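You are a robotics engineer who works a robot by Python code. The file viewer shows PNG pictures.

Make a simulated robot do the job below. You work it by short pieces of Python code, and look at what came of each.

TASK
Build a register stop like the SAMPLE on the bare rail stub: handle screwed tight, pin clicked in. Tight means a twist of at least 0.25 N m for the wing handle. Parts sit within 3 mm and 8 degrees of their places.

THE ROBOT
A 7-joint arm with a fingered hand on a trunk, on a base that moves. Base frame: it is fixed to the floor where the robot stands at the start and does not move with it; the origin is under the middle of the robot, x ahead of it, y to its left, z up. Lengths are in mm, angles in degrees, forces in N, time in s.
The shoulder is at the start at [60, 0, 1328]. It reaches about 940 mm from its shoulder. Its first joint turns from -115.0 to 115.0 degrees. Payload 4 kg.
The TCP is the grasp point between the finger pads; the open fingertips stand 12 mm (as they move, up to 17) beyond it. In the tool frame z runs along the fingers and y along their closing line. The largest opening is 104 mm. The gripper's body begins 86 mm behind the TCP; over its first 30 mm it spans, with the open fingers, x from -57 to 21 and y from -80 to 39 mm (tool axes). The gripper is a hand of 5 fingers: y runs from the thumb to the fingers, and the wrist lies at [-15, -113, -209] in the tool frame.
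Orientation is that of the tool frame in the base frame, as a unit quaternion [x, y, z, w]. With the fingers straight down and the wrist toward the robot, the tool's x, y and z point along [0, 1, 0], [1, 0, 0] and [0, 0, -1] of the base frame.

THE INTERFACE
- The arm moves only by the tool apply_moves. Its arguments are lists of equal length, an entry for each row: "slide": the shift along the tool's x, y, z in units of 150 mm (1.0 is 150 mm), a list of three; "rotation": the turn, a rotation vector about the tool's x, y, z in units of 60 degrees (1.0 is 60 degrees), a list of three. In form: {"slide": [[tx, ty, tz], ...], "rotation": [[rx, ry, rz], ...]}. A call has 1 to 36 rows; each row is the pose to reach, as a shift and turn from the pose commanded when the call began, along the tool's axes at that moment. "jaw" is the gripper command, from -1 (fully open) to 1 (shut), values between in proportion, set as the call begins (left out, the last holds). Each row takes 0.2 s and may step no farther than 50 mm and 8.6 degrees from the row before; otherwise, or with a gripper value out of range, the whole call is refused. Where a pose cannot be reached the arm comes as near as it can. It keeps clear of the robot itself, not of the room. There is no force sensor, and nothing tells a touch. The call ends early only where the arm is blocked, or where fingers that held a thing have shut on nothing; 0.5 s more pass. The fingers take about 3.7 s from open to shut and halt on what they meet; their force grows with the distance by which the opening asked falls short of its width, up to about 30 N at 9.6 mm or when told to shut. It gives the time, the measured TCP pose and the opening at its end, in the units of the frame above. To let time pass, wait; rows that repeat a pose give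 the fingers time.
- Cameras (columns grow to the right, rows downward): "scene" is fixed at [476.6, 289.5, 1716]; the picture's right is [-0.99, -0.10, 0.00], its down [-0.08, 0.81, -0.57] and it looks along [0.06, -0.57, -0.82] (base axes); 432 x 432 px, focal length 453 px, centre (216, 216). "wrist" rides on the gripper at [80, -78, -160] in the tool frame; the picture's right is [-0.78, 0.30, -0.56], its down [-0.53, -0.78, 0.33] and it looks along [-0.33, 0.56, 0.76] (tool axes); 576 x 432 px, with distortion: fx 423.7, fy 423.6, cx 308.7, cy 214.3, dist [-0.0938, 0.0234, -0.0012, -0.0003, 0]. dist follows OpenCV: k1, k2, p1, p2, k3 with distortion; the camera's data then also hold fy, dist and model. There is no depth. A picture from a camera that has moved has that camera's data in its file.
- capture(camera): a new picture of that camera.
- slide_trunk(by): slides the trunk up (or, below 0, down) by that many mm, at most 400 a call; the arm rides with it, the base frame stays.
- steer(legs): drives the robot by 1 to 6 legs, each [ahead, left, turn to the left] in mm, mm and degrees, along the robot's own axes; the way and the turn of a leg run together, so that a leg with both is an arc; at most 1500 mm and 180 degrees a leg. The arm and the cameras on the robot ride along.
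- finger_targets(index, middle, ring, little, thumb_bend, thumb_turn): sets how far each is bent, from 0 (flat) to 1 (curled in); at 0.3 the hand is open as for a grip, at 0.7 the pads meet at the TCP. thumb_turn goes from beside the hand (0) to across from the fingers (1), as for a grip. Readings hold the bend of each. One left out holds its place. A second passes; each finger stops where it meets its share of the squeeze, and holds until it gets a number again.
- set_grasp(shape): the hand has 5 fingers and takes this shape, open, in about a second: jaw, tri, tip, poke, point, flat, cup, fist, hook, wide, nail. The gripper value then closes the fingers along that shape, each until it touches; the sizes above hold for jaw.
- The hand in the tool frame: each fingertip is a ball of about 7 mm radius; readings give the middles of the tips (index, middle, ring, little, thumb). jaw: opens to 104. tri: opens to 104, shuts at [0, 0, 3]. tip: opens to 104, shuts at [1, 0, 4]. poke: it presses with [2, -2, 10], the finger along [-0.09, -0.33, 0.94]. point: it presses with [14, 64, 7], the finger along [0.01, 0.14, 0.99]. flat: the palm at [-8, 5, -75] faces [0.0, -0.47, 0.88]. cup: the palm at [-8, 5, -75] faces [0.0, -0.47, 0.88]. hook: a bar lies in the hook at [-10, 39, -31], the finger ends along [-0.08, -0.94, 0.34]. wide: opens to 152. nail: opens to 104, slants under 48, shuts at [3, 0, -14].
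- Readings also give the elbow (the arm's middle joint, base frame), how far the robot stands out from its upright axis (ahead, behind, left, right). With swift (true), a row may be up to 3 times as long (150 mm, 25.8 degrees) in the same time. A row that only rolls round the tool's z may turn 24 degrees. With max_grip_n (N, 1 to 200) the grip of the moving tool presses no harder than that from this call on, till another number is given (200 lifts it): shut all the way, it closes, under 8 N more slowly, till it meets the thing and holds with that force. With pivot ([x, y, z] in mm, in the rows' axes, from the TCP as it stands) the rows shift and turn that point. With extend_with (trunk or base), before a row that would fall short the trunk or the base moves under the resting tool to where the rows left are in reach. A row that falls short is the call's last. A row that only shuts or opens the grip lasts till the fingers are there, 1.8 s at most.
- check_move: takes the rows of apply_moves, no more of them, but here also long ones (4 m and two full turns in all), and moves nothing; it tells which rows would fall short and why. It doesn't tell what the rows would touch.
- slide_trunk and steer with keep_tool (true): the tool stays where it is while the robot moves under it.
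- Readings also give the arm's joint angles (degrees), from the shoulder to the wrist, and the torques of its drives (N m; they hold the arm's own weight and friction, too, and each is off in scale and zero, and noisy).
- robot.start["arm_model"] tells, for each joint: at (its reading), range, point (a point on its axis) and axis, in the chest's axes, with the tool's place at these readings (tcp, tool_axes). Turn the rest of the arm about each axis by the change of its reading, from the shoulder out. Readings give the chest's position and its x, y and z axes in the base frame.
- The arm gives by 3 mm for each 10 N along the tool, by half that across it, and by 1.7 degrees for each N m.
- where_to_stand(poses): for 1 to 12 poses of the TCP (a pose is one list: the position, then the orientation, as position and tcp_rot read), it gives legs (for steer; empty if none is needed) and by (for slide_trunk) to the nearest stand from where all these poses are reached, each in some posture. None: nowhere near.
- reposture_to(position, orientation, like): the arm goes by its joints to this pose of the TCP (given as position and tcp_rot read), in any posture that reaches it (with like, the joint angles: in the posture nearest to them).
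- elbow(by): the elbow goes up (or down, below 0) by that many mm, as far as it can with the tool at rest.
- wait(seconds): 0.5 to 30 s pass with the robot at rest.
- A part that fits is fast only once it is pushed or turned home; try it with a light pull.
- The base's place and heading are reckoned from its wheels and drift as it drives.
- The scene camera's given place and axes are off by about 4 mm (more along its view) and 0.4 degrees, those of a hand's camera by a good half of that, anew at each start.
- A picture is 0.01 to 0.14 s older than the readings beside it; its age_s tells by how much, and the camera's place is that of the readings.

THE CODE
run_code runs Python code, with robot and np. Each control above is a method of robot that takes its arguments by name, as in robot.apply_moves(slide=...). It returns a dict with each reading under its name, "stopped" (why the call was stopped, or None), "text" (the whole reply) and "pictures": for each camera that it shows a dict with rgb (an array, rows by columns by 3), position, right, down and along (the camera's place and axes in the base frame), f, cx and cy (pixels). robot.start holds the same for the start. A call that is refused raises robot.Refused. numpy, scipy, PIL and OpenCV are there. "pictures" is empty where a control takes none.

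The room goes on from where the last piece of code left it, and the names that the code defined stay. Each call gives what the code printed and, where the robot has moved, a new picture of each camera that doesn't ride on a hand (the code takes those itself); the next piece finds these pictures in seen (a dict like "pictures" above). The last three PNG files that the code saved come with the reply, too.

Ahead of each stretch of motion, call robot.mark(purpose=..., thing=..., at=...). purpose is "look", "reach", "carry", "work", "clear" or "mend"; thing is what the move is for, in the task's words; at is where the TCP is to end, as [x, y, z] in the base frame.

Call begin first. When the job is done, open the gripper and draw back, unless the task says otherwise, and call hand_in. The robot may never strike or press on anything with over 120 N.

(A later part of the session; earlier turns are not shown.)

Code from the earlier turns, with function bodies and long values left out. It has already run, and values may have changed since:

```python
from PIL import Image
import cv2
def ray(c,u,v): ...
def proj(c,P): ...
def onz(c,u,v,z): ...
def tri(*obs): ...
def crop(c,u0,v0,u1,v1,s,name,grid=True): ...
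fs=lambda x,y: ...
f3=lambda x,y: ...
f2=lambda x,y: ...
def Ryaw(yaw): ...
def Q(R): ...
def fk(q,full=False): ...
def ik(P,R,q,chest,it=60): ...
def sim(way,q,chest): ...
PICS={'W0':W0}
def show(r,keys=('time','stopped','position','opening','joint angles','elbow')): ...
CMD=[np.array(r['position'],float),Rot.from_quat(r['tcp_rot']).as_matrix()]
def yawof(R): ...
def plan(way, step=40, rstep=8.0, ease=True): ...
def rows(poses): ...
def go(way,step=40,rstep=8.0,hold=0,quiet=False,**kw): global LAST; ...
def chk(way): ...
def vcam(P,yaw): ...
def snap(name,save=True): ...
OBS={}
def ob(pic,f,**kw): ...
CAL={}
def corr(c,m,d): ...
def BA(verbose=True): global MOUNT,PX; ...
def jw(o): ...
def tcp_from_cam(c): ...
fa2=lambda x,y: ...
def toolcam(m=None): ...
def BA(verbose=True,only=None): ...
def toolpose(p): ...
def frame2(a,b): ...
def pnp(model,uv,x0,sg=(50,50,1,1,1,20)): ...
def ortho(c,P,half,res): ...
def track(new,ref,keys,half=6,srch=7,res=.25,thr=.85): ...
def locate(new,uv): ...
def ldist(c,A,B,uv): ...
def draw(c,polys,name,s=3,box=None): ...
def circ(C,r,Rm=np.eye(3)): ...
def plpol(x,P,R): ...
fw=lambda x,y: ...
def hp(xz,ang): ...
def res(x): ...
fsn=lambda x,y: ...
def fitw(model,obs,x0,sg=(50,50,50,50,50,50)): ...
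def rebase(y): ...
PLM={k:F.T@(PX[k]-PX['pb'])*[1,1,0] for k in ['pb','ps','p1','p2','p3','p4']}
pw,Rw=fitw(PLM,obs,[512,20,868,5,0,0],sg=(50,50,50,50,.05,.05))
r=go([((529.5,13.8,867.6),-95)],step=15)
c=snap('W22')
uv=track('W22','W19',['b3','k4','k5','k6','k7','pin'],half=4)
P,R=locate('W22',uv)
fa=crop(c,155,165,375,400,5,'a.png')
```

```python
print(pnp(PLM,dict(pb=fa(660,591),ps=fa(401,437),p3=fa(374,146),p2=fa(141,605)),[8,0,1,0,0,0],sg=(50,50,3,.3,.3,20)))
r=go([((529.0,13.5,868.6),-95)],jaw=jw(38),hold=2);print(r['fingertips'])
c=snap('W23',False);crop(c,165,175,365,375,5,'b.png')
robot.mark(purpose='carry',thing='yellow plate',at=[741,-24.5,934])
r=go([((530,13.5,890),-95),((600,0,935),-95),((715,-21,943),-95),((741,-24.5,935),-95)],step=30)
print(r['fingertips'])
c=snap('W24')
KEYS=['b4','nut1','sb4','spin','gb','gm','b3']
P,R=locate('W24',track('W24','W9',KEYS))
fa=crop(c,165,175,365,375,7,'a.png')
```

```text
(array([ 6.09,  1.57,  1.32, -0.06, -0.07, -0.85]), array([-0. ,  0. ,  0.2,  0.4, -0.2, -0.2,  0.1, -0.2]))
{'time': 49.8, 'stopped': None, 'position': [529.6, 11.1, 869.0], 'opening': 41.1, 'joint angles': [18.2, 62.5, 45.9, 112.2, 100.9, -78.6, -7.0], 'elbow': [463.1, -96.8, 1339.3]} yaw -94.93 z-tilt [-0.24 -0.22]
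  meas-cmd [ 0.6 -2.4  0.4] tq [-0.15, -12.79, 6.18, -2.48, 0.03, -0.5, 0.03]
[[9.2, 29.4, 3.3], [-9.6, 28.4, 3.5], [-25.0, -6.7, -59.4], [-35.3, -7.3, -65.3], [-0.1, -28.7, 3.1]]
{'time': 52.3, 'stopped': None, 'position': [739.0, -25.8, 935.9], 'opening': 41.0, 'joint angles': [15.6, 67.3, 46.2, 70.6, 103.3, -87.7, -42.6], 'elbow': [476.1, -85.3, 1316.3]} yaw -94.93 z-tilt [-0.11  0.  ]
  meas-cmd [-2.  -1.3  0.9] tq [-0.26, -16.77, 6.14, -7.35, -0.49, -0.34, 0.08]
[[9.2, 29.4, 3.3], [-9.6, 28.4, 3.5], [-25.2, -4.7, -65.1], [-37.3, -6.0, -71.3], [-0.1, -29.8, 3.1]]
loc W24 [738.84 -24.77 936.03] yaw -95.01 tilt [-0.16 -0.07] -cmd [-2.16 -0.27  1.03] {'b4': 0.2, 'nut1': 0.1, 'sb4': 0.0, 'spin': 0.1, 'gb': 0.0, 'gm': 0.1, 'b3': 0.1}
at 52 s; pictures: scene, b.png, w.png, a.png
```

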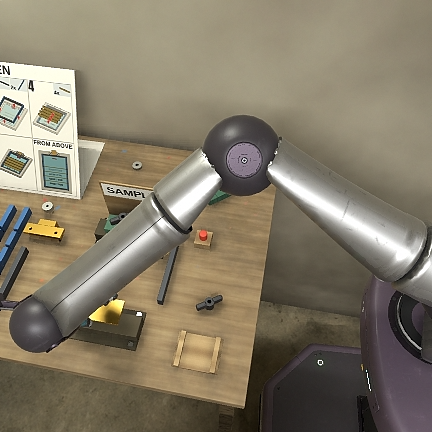

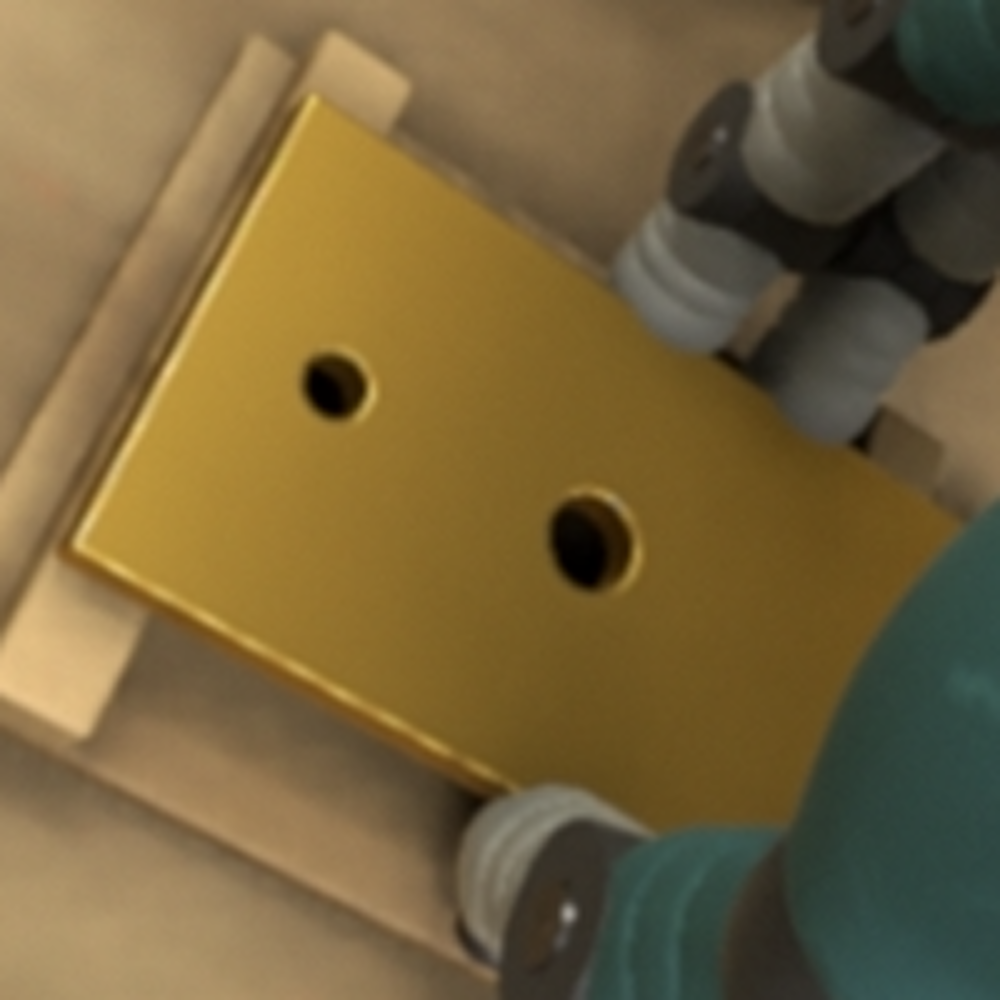

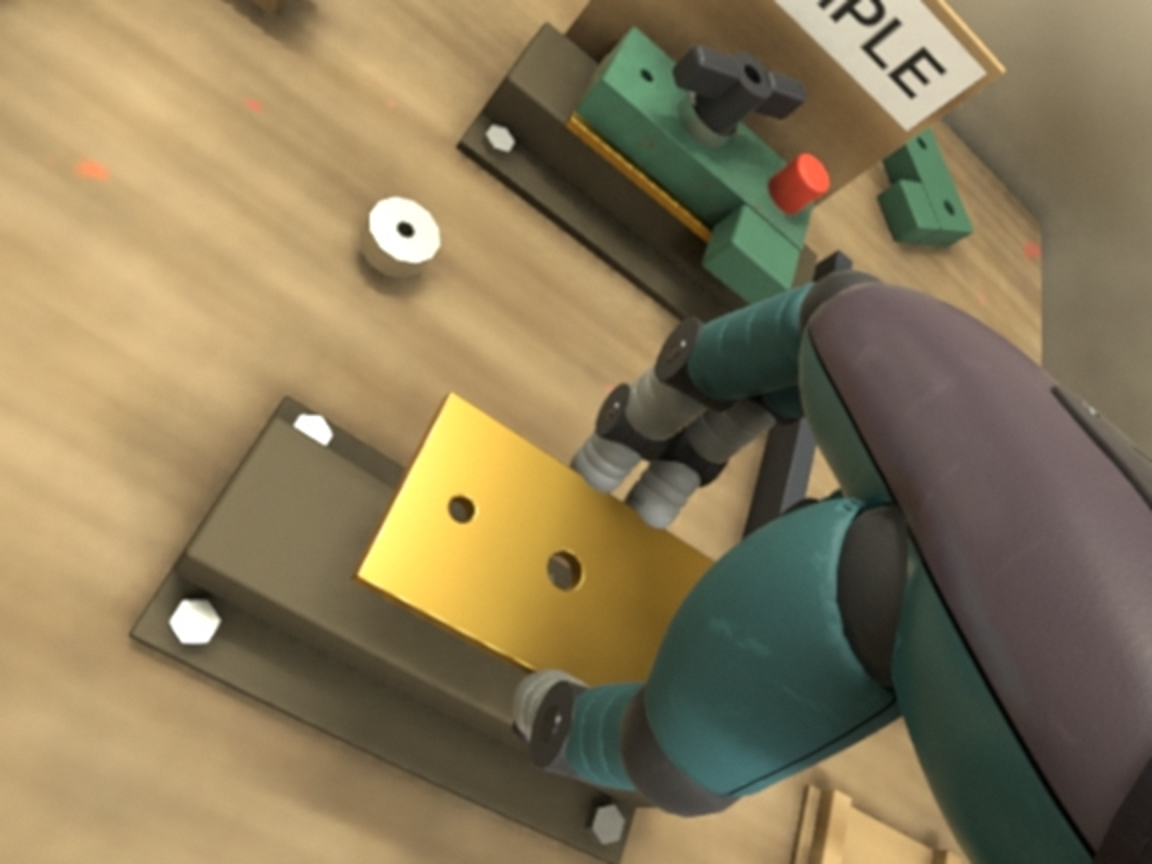

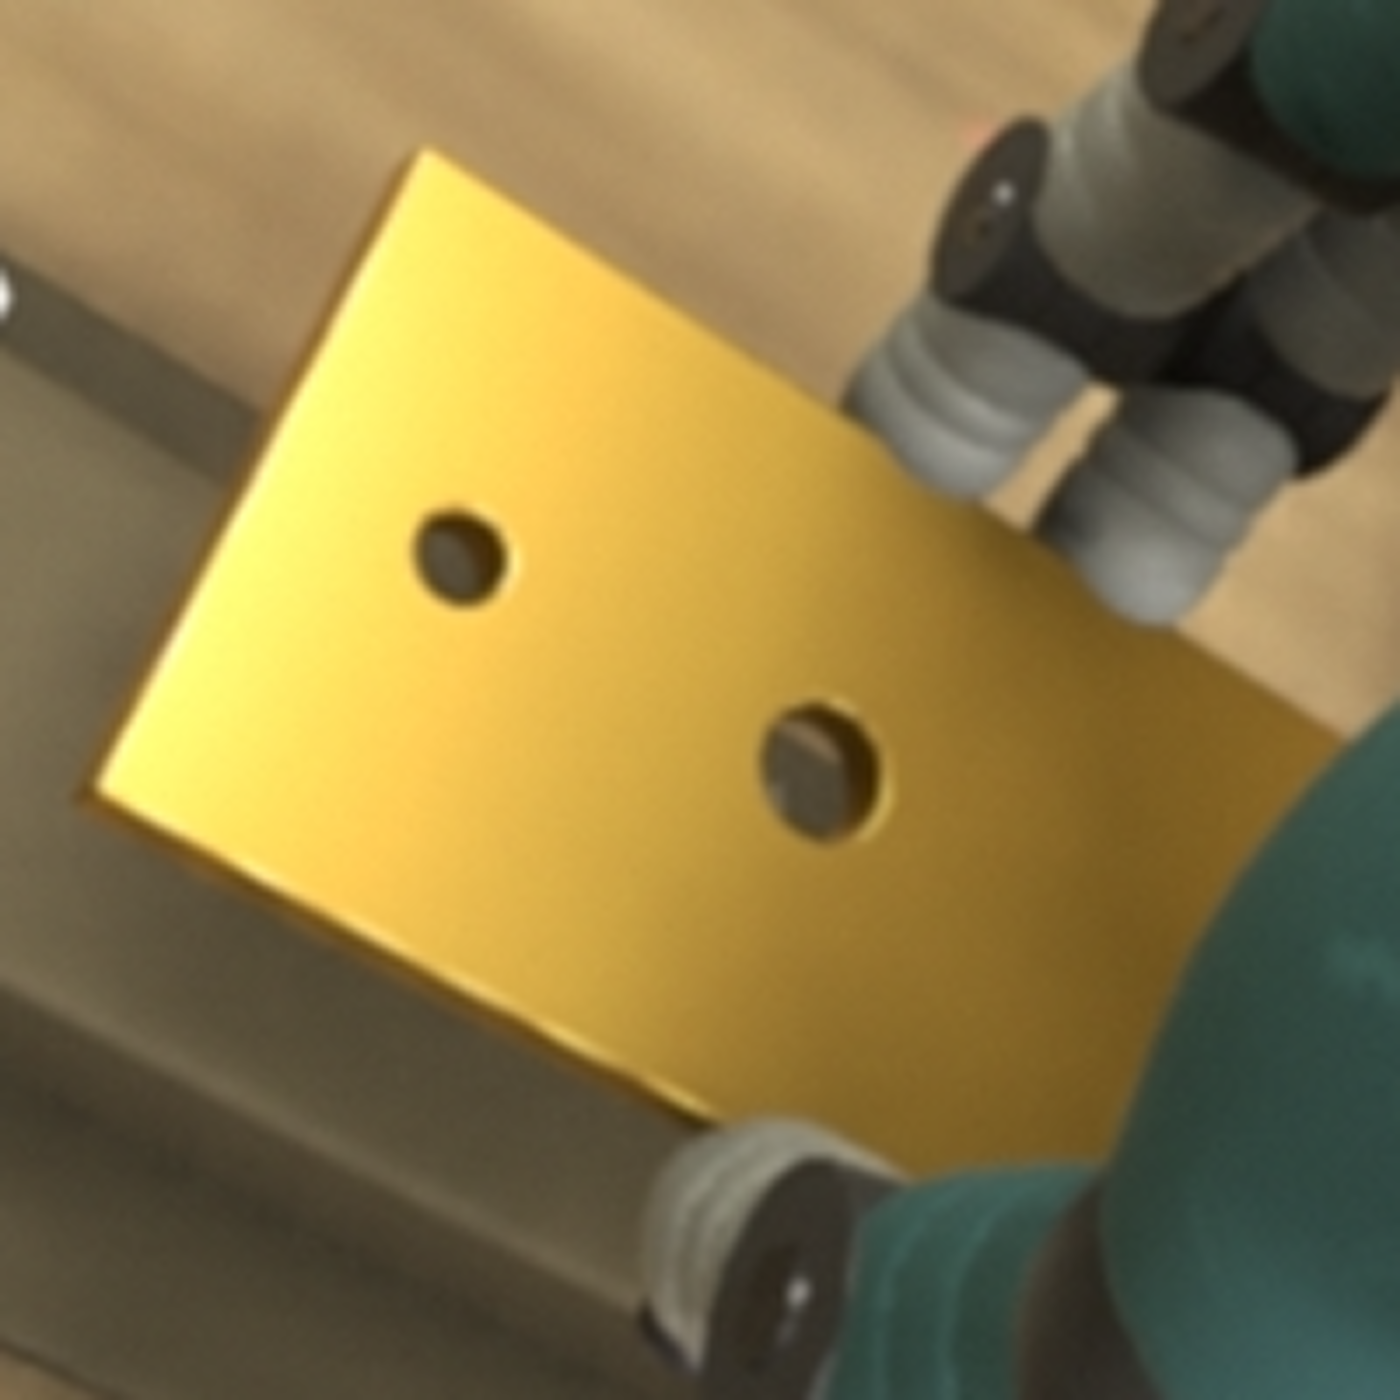

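```python
for k,v in track('W10','W9',KEYS).items():OBS['W10',k]=v
ob('W10',fa,stud=(915,740),dow=(356,634))
for k,v in track('W13','W9',KEYS).items():OBS['W13',k]=v
ob('W13',fw,stud=(68,523))
for k,v in track('W24','W9',KEYS).items():OBS['W24',k]=v
BA(only=['W9','W10','W13','W24','stud','dow','pb','ps','b3','b4'])
F=frame2(PX['pb'],PX['ps']);PLM={k:F.T@(PX[k]-PX['pb'])*[1,1,0] for k in ['pb','ps','p1','p2','p3','p4']};print(PLM)
STUD=PX['stud'].copy()
uv24=dict(pb=fa(824,773),ps=fa(463,557),p3=fa(424,143),p2=fa(91,791))
for sg in [(50,50,5,3,3,20),(50,50,5,.4,.4,20)]:print(pnp(PLM,uv24,[8,0,2,0,0,0],sg=sg))
P,R=toolpose('W24');print(P,R.T@(STUD-P),R.T@(PX['dow']-P))
print('first try',pnp(PLM,dict(pb=fa(848,774),ps=fa(485,553),p3=fa(450,131),p2=fa(114,785)),[8,0,1,0,0,0],sg=(50,50,5,3,3,20)));P9,R9=toolpose('W9');print(R9.T@(STUD-P9))
P10,R10=toolpose('W10');print(R10.T@(STUD-P10))
t=toolcam()
def orth(c,Pc,half,res,name):
    Image.fromarray(np.clip(ortho(c,Pc,half,res),0,255).astype(np.uint8)).save(name)
orth(CAL['W4'],PX['pb'],10,.025,'a.png');orth(CAL['W10'],STUD,10,.025,'b.png')
```

```text
mount [ 0.33 -0.1  -1.54 -0.02  0.23 -0.09] sd [0.64 0.57 0.99 0.09 0.09 0.11]
W10 [ 0.9   0.36 -0.64  0.09  0.    0.05]
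W13 [ 1.6  -0.56  0.34 -0.04  0.    0.02]
W24 [-0.63 -0.06  0.41 -0.03  0.02 -0.04]
W9 [-0.94  0.77 -0.17 -0.01  0.03  0.02]
b3 [672.    12.6  860.91] [0.55 0.53 1.05]
b4 [807.22   0.68 860.85] [0.73 0.64 1.09]
dow [774.63 -27.53 895.55] [0.67 0.61 1.07]
pb [529.9   14.15 866.85] [0.59 0.59 1.15]
ps [501.88  16.66 866.89] [0.6  0.61 1.15]
stud [746.73 -25.12 924.84] [0.63 0.57 1.02]
big {}
{'pb': array([0., 0., 0.]), 'ps': array([28.13,  0.  , -0.  ]), 'p1': array([-61.57, -23.27,  -0.  ]), 'p2': array([ 42.04, -23.96,   0.  ]), 'p3': array([42.04, 23.82, -0.  ]), 'p4': array([-62.03,  23.7 ,  -0.  ])}
(array([ 7.55, -0.24,  1.75, -0.18,  0.34, -0.74]), array([ 0.1, -0. , -0.2,  0.2,  0. , -0.1,  0.1, -0.1]))
(array([ 7.55, -0.25,  1.66, -0.08,  0.14, -0.7 ]), array([ 0.2, -0. , -0.2,  0.2, -0. ,  0. ,  0. , -0.1]))
[738.42 -24.75 936.02] [ 8.33 -0.37 11.16] [36.41 -0.46 40.38]
first try (array([ 7.18, -0.72, -0.89,  0.12,  1.37, -0.48]), array([-0. , -0. ,  0.2, -0. , -0. ,  0. , -0.1,  0. ]))
[ 5.87 -0.31  6.53]
[ 6.56  0.66 -7.32]
at 52 s; pictures: a.png, b.png
```

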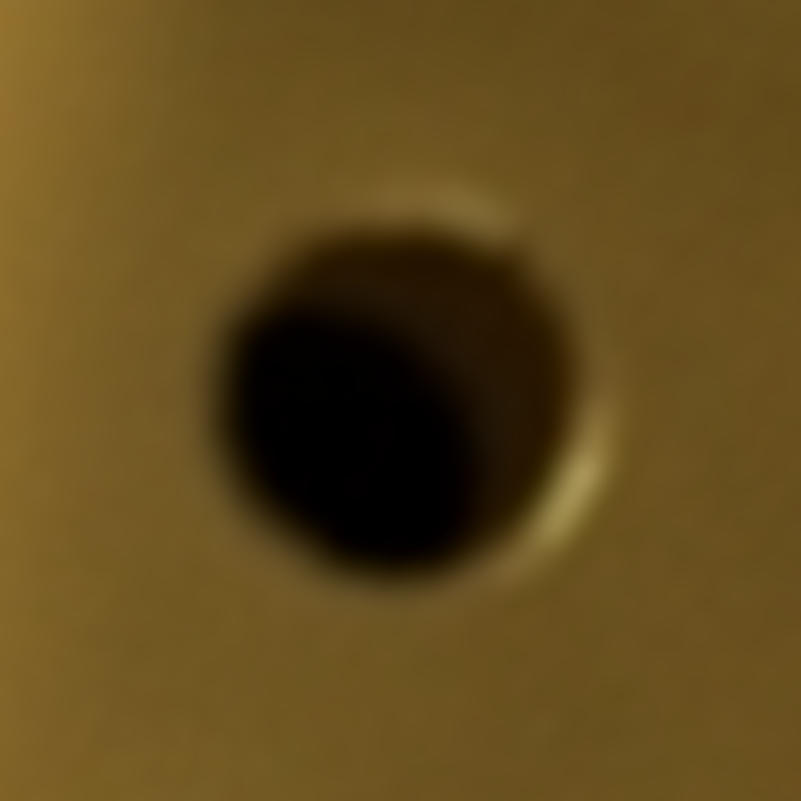

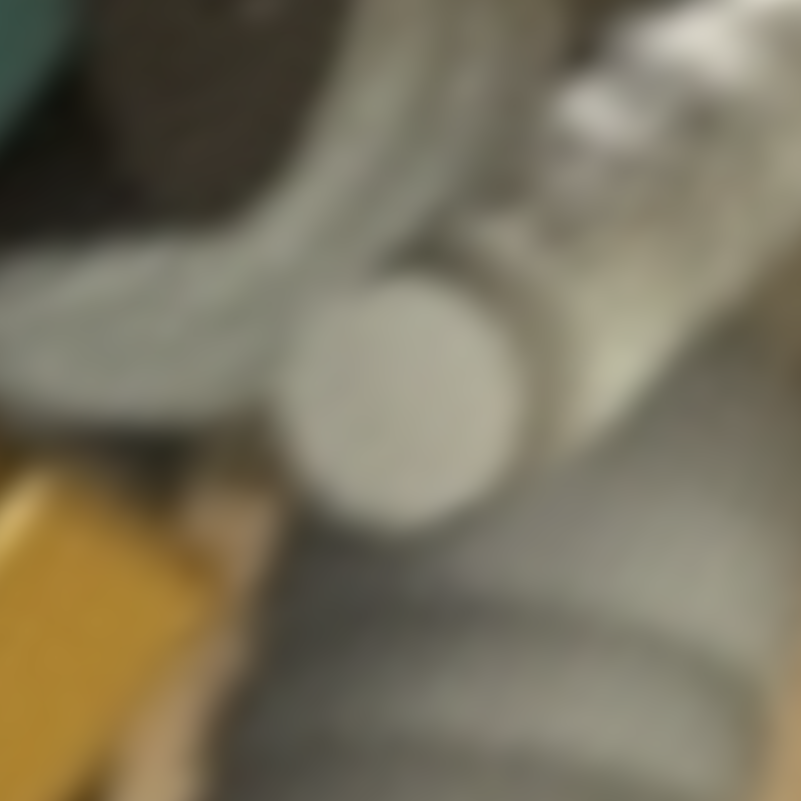

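```python
def track2d(new,ref,uv,h=12,s=8):
    out={}
    for k,(u,v) in uv.items():
        a=cv2.getRectSubPix(PICS[ref]['rgb'],(2*h+1,2*h+1),(u,v),patchType=cv2.CV_32F);b=cv2.getRectSubPix(PICS[new]['rgb'],(2*(h+s)+1,2*(h+s)+1),(u,v),patchType=cv2.CV_32F)
        m=cv2.matchTemplate(b,a,cv2.TM_CCOEFF_NORMED);M=cv2.resize(m,None,fx=9,fy=9,interpolation=cv2.INTER_CUBIC);j,i=np.unravel_index(M.argmax(),M.shape)
        out[k]=(round((i+.5)/9-.5-s,1),round((j+.5)/9-.5-s,1),round(float(m.max()),2))
    return {k:tuple(float(x) for x in v) for k,v in out.items()}
N=[25]
def look(ref='W24',keys=None,box=(225,225,345,345),s=10):
    n='W%d'%N[0];N[0]+=1;c=snap(n,False);P,R=locate(n,track(n,ref,keys or KEYS))
    f=crop(c,*box,s,'a.png');return n,P,R,f
r=go([(CMD[0]+[0.8,0,-3.6],-95.6)])
n,P,R,fa=look();print(R.T@(STUD-P),track2d(n,'W24',uv24))
```

```text
{'time': 53.0, 'stopped': None, 'position': [739.8, -25.9, 931.9], 'opening': 41.0, 'joint angles': [15.2, 68.0, 45.9, 69.6, 103.3, -87.8, -42.5], 'elbow': [481.5, -87.4, 1308.3]} yaw -95.39 z-tilt [-0.11  0.01]
  meas-cmd [-2.  -1.4  0.5] tq [-0.44, -16.92, 6.34, -7.48, -0.36, -0.49, 0.05]
loc W25 [740.86 -24.6  932.  ] yaw -95.42 tilt [-0.18 -0.09] -cmd [-0.94 -0.1   0.6 ] {'b4': 0.1, 'nut1': 0.0, 'sb4': 0.1, 'spin': 0.2, 'gb': 0.0, 'gm': 0.2, 'b3': 0.1}
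[ 5.91 -0.05  7.14] {'pb': (0.2, -0.4, 0.57), 'ps': (0.0, 0.0, 1.0), 'p3': (0.2, -0.2, 0.99), 'p2': (0.1, 0.1, 1.0)}
at 53 s; pictures: scene, a.png
```

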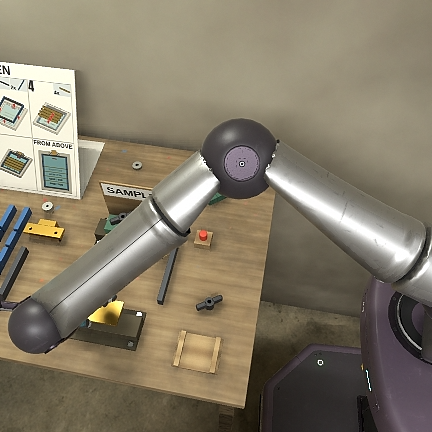

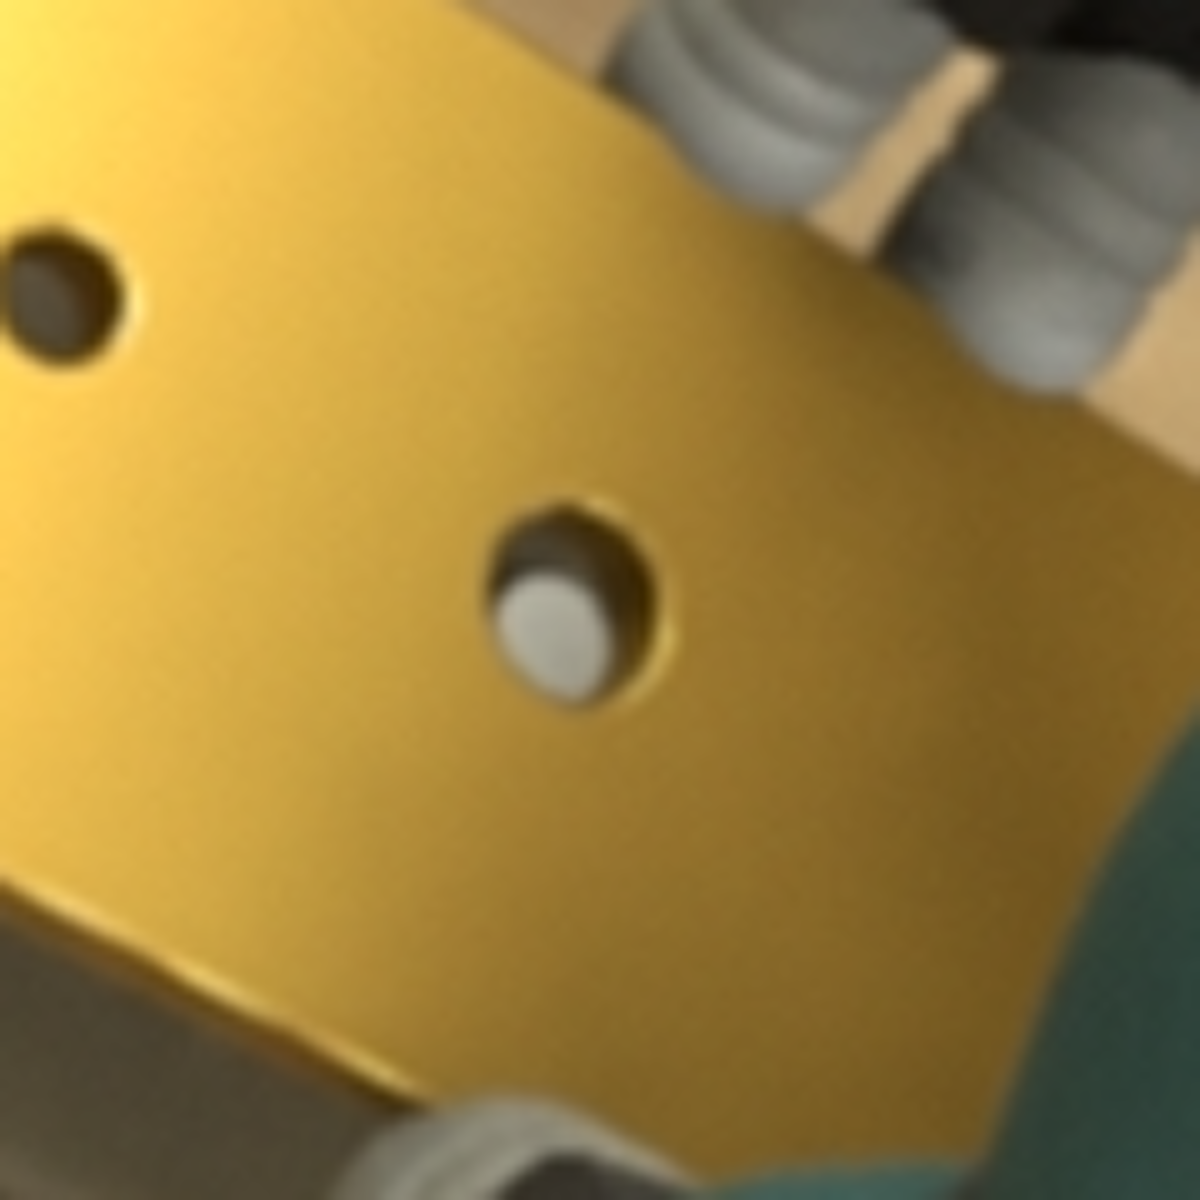

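```python
n,P,R,fa=look();print(R.T@(STUD-P),proj(CAL[n],STUD))
HB=np.array([7.55,-.24,6.7])
e=STUD-(P+R@HB);print(e)
r=go([(CMD[0]+[e[0],e[1],0],-95.6)])
n,P,R,fa=look();print(STUD-(P+R@HB),track2d(n,'W24',uv24))
```

```text
loc W26 [740.84 -24.59 931.99] yaw -95.43 tilt [-0.17 -0.09] -cmd [-0.96 -0.09  0.59] {'b4': 0.1, 'nut1': 0.0, 'sb4': 0.1, 'spin': 0.3, 'gb': 0.0, 'gm': 0.2, 'b3': 0.0}
[ 5.93 -0.05  7.13] [[279.34 288.61]]
[-1.63 -0.04 -0.43]
{'time': 53.4, 'stopped': None, 'position': [740.8, -24.1, 932.4], 'opening': 41.0, 'joint angles': [15.2, 68.0, 45.9, 69.8, 103.3, -87.8, -42.3], 'elbow': [481.5, -87.4, 1308.3]} yaw -95.39 z-tilt [-0.11  0.01]
  meas-cmd [0.63 0.44 1.  ] tq [0.38, -17.31, 6.78, -6.81, -0.44, -0.33, 0.04]
loc W27 [740.26 -24.29 931.63] yaw -95.48 tilt [-0.12 -0.08] -cmd [0.09 0.25 0.23] {'b4': 0.0, 'nut1': 0.1, 'sb4': 0.0, 'spin': 0.1, 'gb': 0.1, 'gm': 0.1, 'b3': 0.1}
[-1.06 -0.33 -0.08] {'pb': (0.1, -0.2, 0.56), 'ps': (0.0, -0.1, 1.0), 'p3': (0.0, 0.1, 0.99), 'p2': (0.1, 0.1, 1.0)}
at 53 s; pictures: scene, a.png
```

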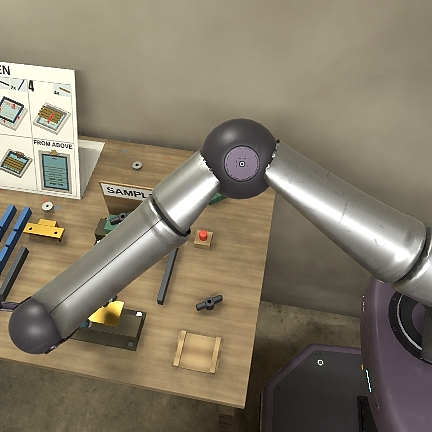

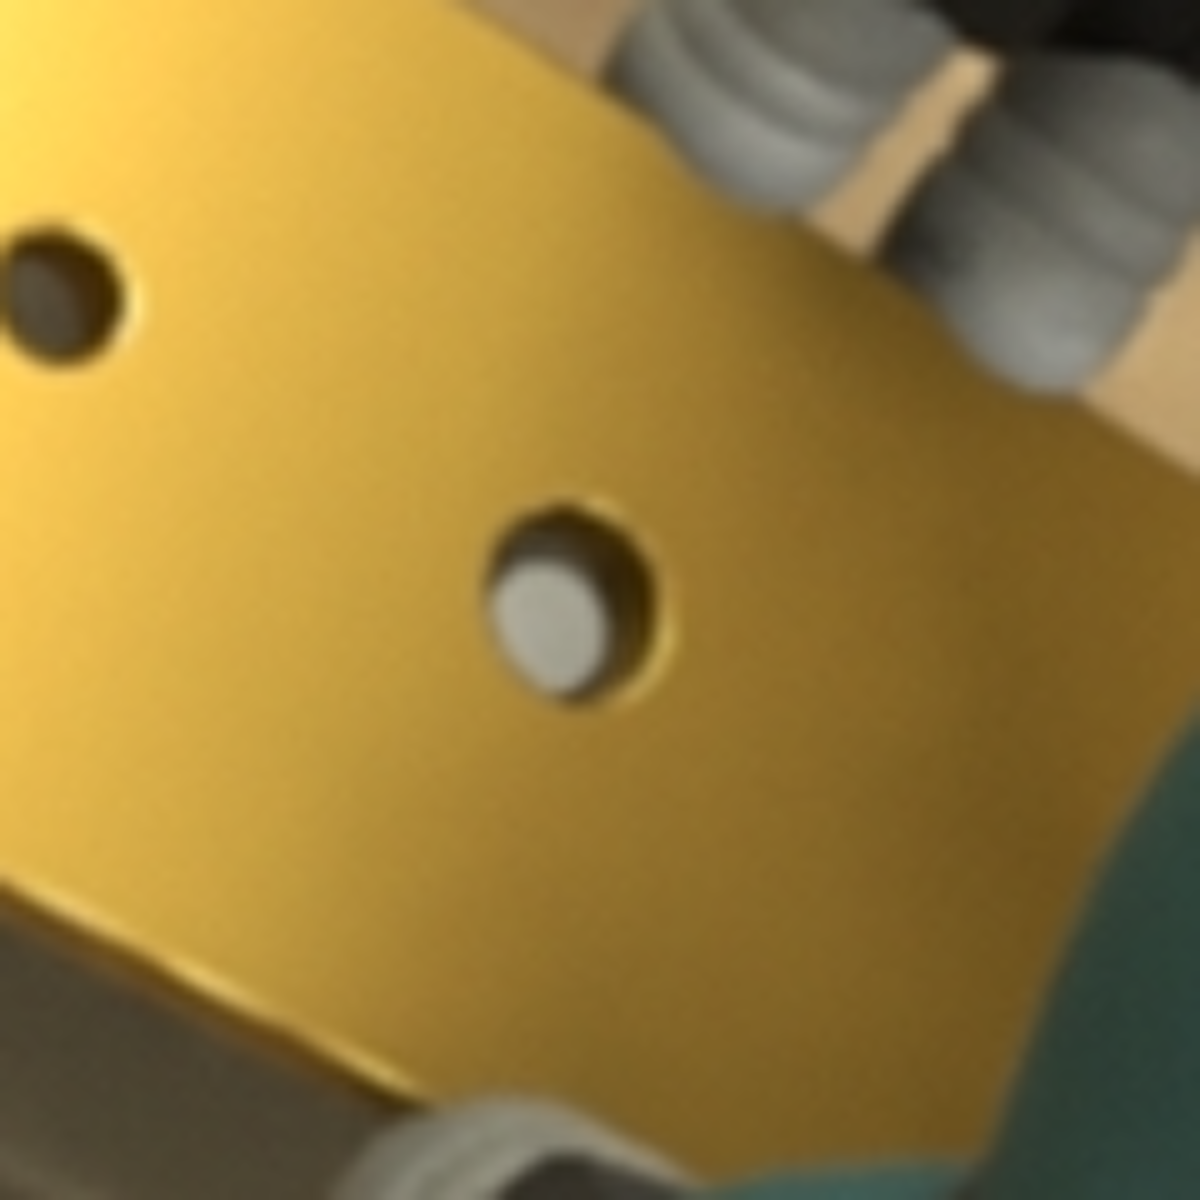

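```python
r=go([(CMD[0]+[-1.0,-0.35,-0.3],-95.6),(CMD[0]+[-1.0,-0.35,-3],-95.6)],step=1.5)
n,P,R,fa=look();print(STUD-(P+R@HB),track2d(n,'W24',uv24),r['fingertips'])
```

```text
{'time': 55.1, 'stopped': None, 'position': [739.2, -26.5, 928.1], 'opening': 41.3, 'joint angles': [15.4, 68.2, 45.8, 70.1, 103.1, -87.4, -42.0], 'elbow': [478.8, -86.2, 1308.3]} yaw -95.39 z-tilt [-0.11  0.01]
  meas-cmd [ 0.03 -1.61 -0.3 ] tq [0.46, -17.41, 6.14, -6.77, -0.47, -0.62, 0.06]
loc W28 [739.15 -25.54 928.42] yaw -95.46 tilt [-0.09 -0.09] -cmd [-0.02 -0.65  0.02] {'b4': 0.0, 'nut1': 0.1, 'sb4': 0.1, 'spin': 0.0, 'gb': 0.2, 'gm': 0.1, 'b3': 0.0}
[0.05 0.91 3.13] {'pb': (0.1, 0.6, 0.38), 'ps': (0.6, -0.7, 0.98), 'p3': (1.3, -1.3, 0.96), 'p2': (0.2, -1.3, 0.99)} [[8.6, 28.4, 3.8], [-9.6, 28.4, 3.5], [-25.2, -4.7, -65.1], [-37.3, -6.0, -71.3], [-0.1, -29.8, 3.1]]
at 55 s; pictures: scene, a.png
```

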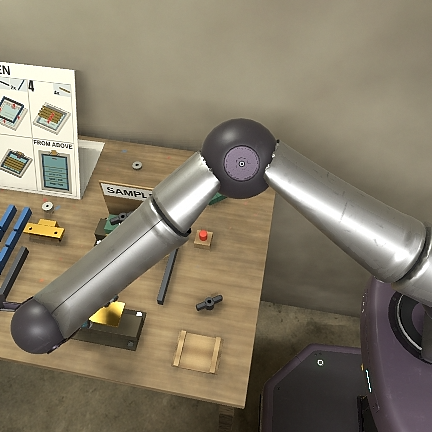

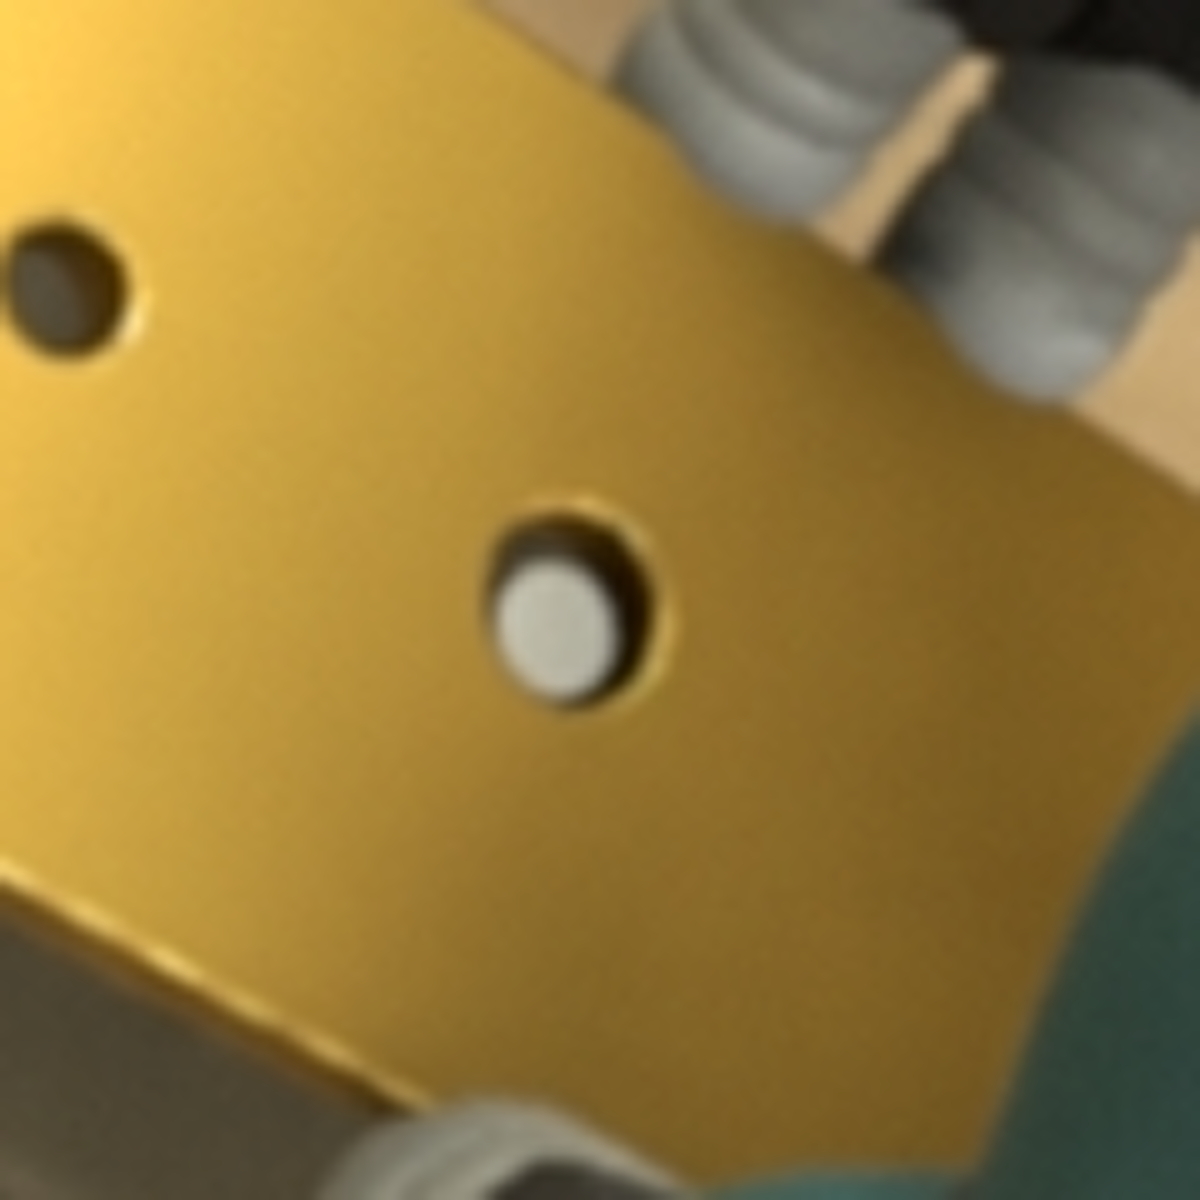

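```python
r=go([(CMD[0]+[0,0.8,-0.5],-95.6),(CMD[0]+[0,0.8,-4],-95.6)],step=2)
n,P,R,fa=look();print(STUD-(P+R@HB),track2d(n,'W24',uv24),r['fingertips'])
```

```text
{'time': 56.6, 'stopped': None, 'position': [739.1, -25.5, 924.9], 'opening': 41.1, 'joint angles': [15.2, 68.6, 45.6, 70.0, 102.9, -87.2, -41.8], 'elbow': [480.6, -87.3, 1303.9]} yaw -95.5 z-tilt [-0.11  0.01]
  meas-cmd [-0.07 -1.41  0.5 ] tq [-0.14, -16.99, 6.49, -7.02, -0.37, -0.41, 0.01]
loc W29 [739.24 -25.17 924.11] yaw -95.49 tilt [-0.12 -0.1 ] -cmd [ 0.08 -1.07 -0.29] {'b4': 0.0, 'nut1': 0.1, 'sb4': 0.1, 'spin': 0.1, 'gb': 0.1, 'gm': 0.1, 'b3': 0.1}
[-0.04  0.54  7.44] {'pb': (-8.3, -6.6, 0.29), 'ps': (0.6, -1.1, 0.99), 'p3': (1.2, -0.8, 0.96), 'p2': (0.1, -1.7, 1.0)} [[8.6, 28.4, 3.8], [-9.6, 28.4, 3.5], [-25.2, -4.7, -65.1], [-37.3, -6.0, -71.3], [-0.1, -29.8, 3.1]]
at 57 s; pictures: scene, a.png
```

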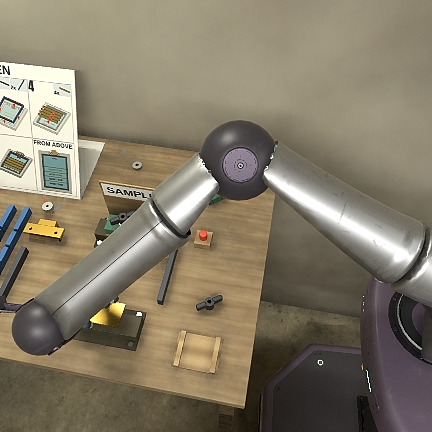

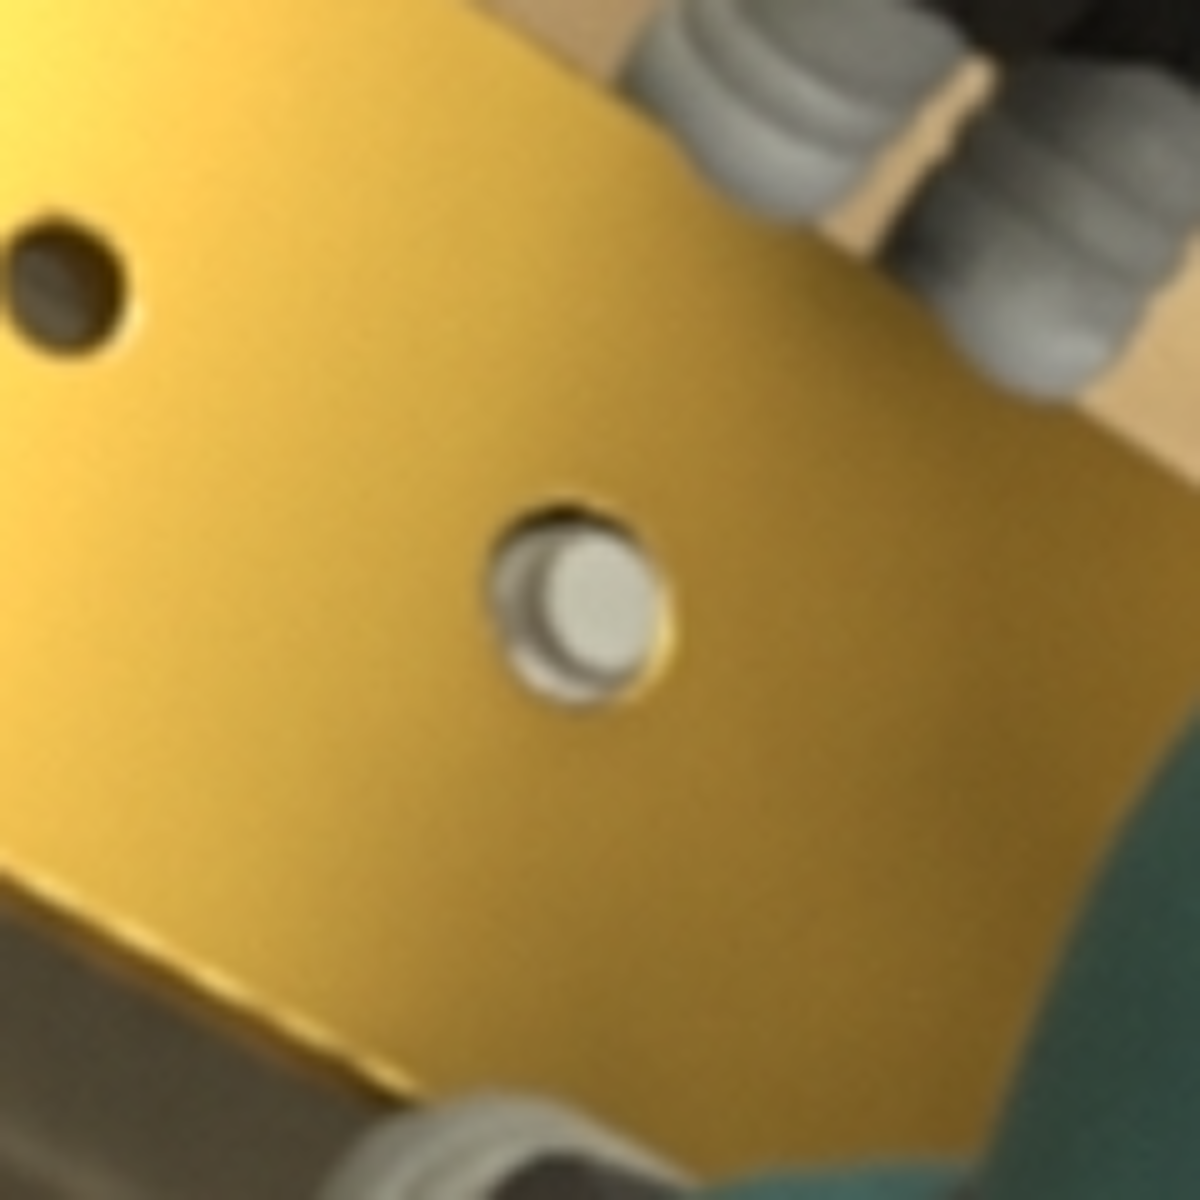

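```python
r=go([(CMD[0]+[0,0.3,-21.5],-95.4)],step=6)
n,P,R,fa=look(box=(200,220,330,330));print(STUD-(P+R@HB),track2d(n,'W24',uv24),r['fingertips']);print(R.T@(PX['dow']-P),proj(CAL[n],PX['dow']))
```

```text
{'time': 58.2, 'stopped': None, 'position': [738.4, -25.1, 901.0], 'opening': 41.4, 'joint angles': [14.8, 70.8, 44.7, 69.5, 102.0, -85.7, -40.6], 'elbow': [485.9, -83.4, 1294.6]} yaw -95.5 z-tilt [-0.11  0.01]
  meas-cmd [-0.77 -1.31 -1.9 ] tq [-0.34, -17.03, 6.45, -6.92, -0.42, -0.42, 0.06]
loc W30 [738.68 -25.28 901.78] yaw -95.5 tilt [-0.1  -0.09] -cmd [-0.48 -1.49 -1.12] {'b4': 0.1, 'nut1': 0.1, 'sb4': 0.1, 'spin': 0.3, 'gb': 0.0, 'gm': 0.1}
[ 0.52  0.66 29.78] {'pb': (-8.3, -4.1, 0.36), 'ps': (0.6, -0.4, 0.92), 'p3': (0.7, -0.3, 0.97), 'p2': (0.4, -0.7, 0.98)} [[8.6, 28.4, 3.8], [-9.6, 28.4, 3.5], [-25.2, -4.7, -65.1], [-37.3, -6.0, -71.3], [-0.1, -29.8, 3.1]]
[36.   -1.22  6.17] [[225.02 257.79]]
at 58 s; pictures: scene, a.png
```

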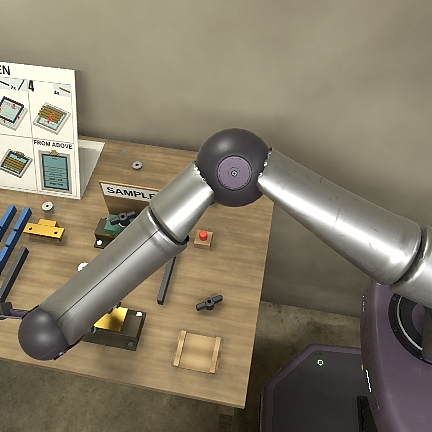

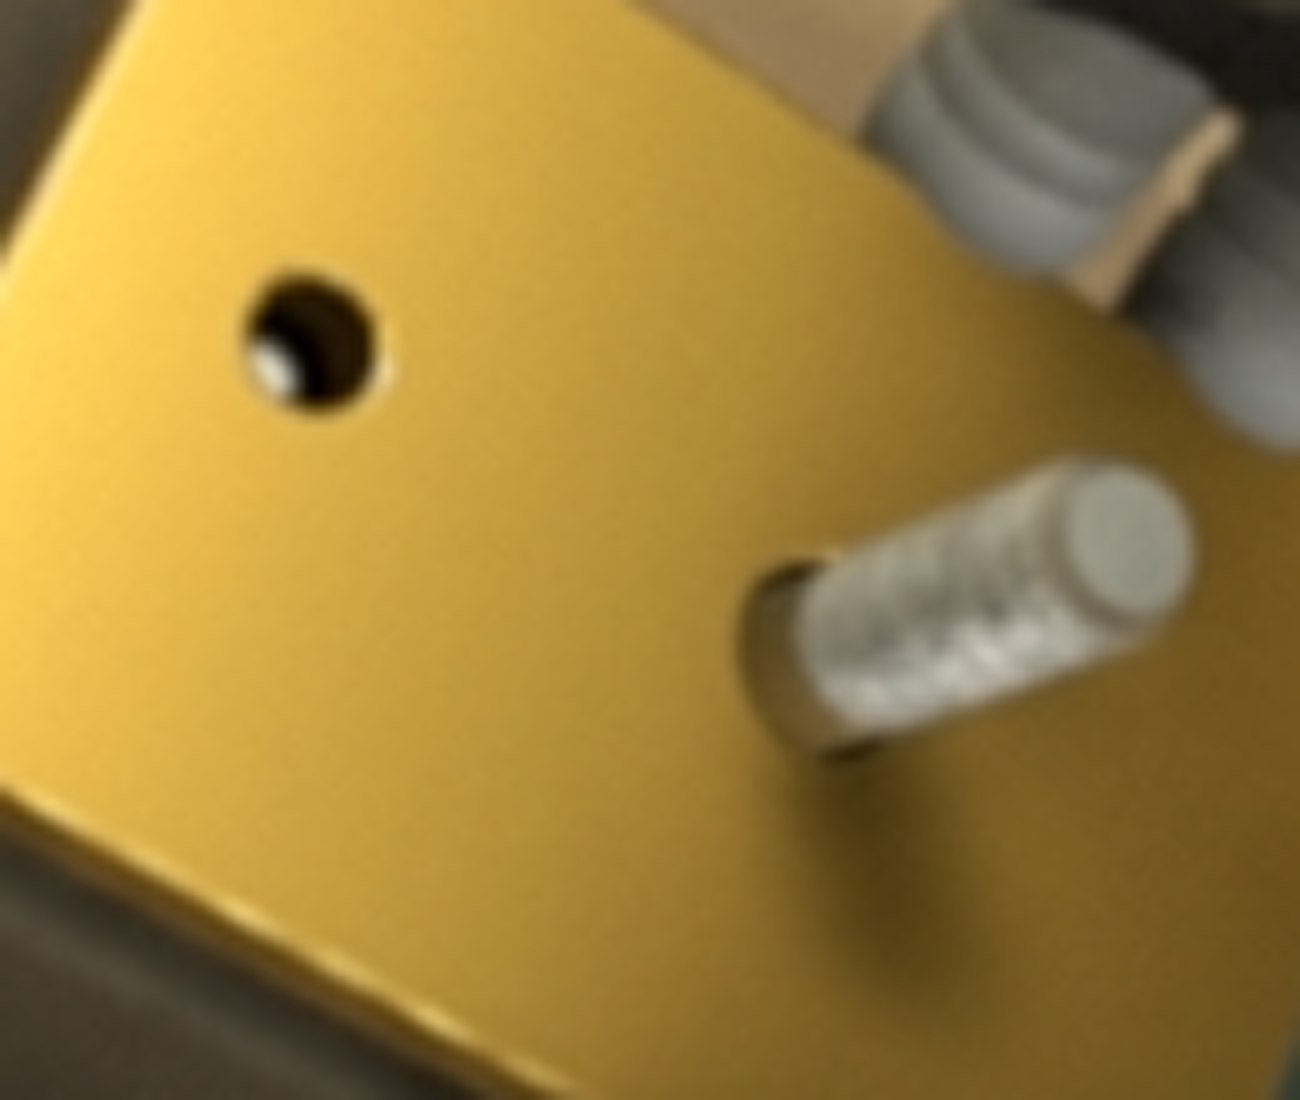

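```python
ob('W30',fa,stud=(1130,541))
for k,v in track('W30','W24',KEYS).items():OBS['W30',k]=v
r=go([(CMD[0]+[0.4,0.6,-1],-95.4),(CMD[0]+[0.4,0.6,-4],-95.4)],step=3)
n,P,R,fa=look(box=(200,220,330,330));d=track2d(n,'W24',uv24);print(STUD-(P+R@HB),d)
if np.hypot(*d['p3'][:2])<3 and np.hypot(*d['p2'][:2])<3:
    r=go([(CMD[0]+[0,0,886.3-P[2]],-95.4)],step=5)
    n,P,R,fa=look(box=(165,175,365,375),s=7);d=track2d(n,'W24',uv24);print(STUD-(P+R@HB),d)
```

```text
{'time': 59.0, 'stopped': None, 'position': [739.3, -24.3, 899.6], 'opening': 41.1, 'joint angles': [14.4, 71.3, 44.5, 69.0, 101.9, -85.7, -40.6], 'elbow': [487.5, -83.9, 1289.1]} yaw -95.5 z-tilt [-0.11  0.01]
  meas-cmd [-0.27 -1.11  0.7 ] tq [-0.91, -17.14, 6.46, -7.16, -0.43, -0.32, 0.08]
loc W31 [739.6  -23.99 898.54] yaw -95.49 tilt [-0.06 -0.14] -cmd [ 0.03 -0.8  -0.36] {'b4': 0.1, 'nut1': 0.1, 'sb4': 0.0, 'spin': 0.2, 'gb': 0.1, 'gm': 0.2}
[-0.41 -0.63 33.01] {'pb': (-2.3, 0.3, 0.55), 'ps': (0.8, -0.6, 0.68), 'p3': (1.4, -0.6, 0.95), 'p2': (0.6, -1.2, 0.97)}
{'time': 60.1, 'stopped': None, 'position': [738.6, -26.2, 886.6], 'opening': 41.0, 'joint angles': [14.2, 72.5, 44.0, 68.8, 101.3, -84.9, -40.0], 'elbow': [490.5, -83.6, 1283.3]} yaw -95.5 z-tilt [-0.11  0.01]
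  meas-cmd [-0.97 -3.01 -0.06] tq [-0.48, -16.55, 6.01, -6.91, -0.4, -0.29, 0.05]
loc W32 [739.05 -24.01 886.43] yaw -95.49 tilt [-0.05 -0.17] -cmd [-0.52 -0.82 -0.23] {'b4': 0.1, 'nut1': 0.1, 'sb4': 0.0, 'spin': 0.3, 'gb': 0.1, 'gm': 0.2}
[ 0.15 -0.6  45.11] {'pb': (-0.4, 1.1, 0.61), 'ps': (0.3, 0.1, 0.71), 'p3': (0.8, -0.3, 0.9), 'p2': (-0.2, -1.0, 0.98)}
at 60 s; pictures: scene, a.png
```

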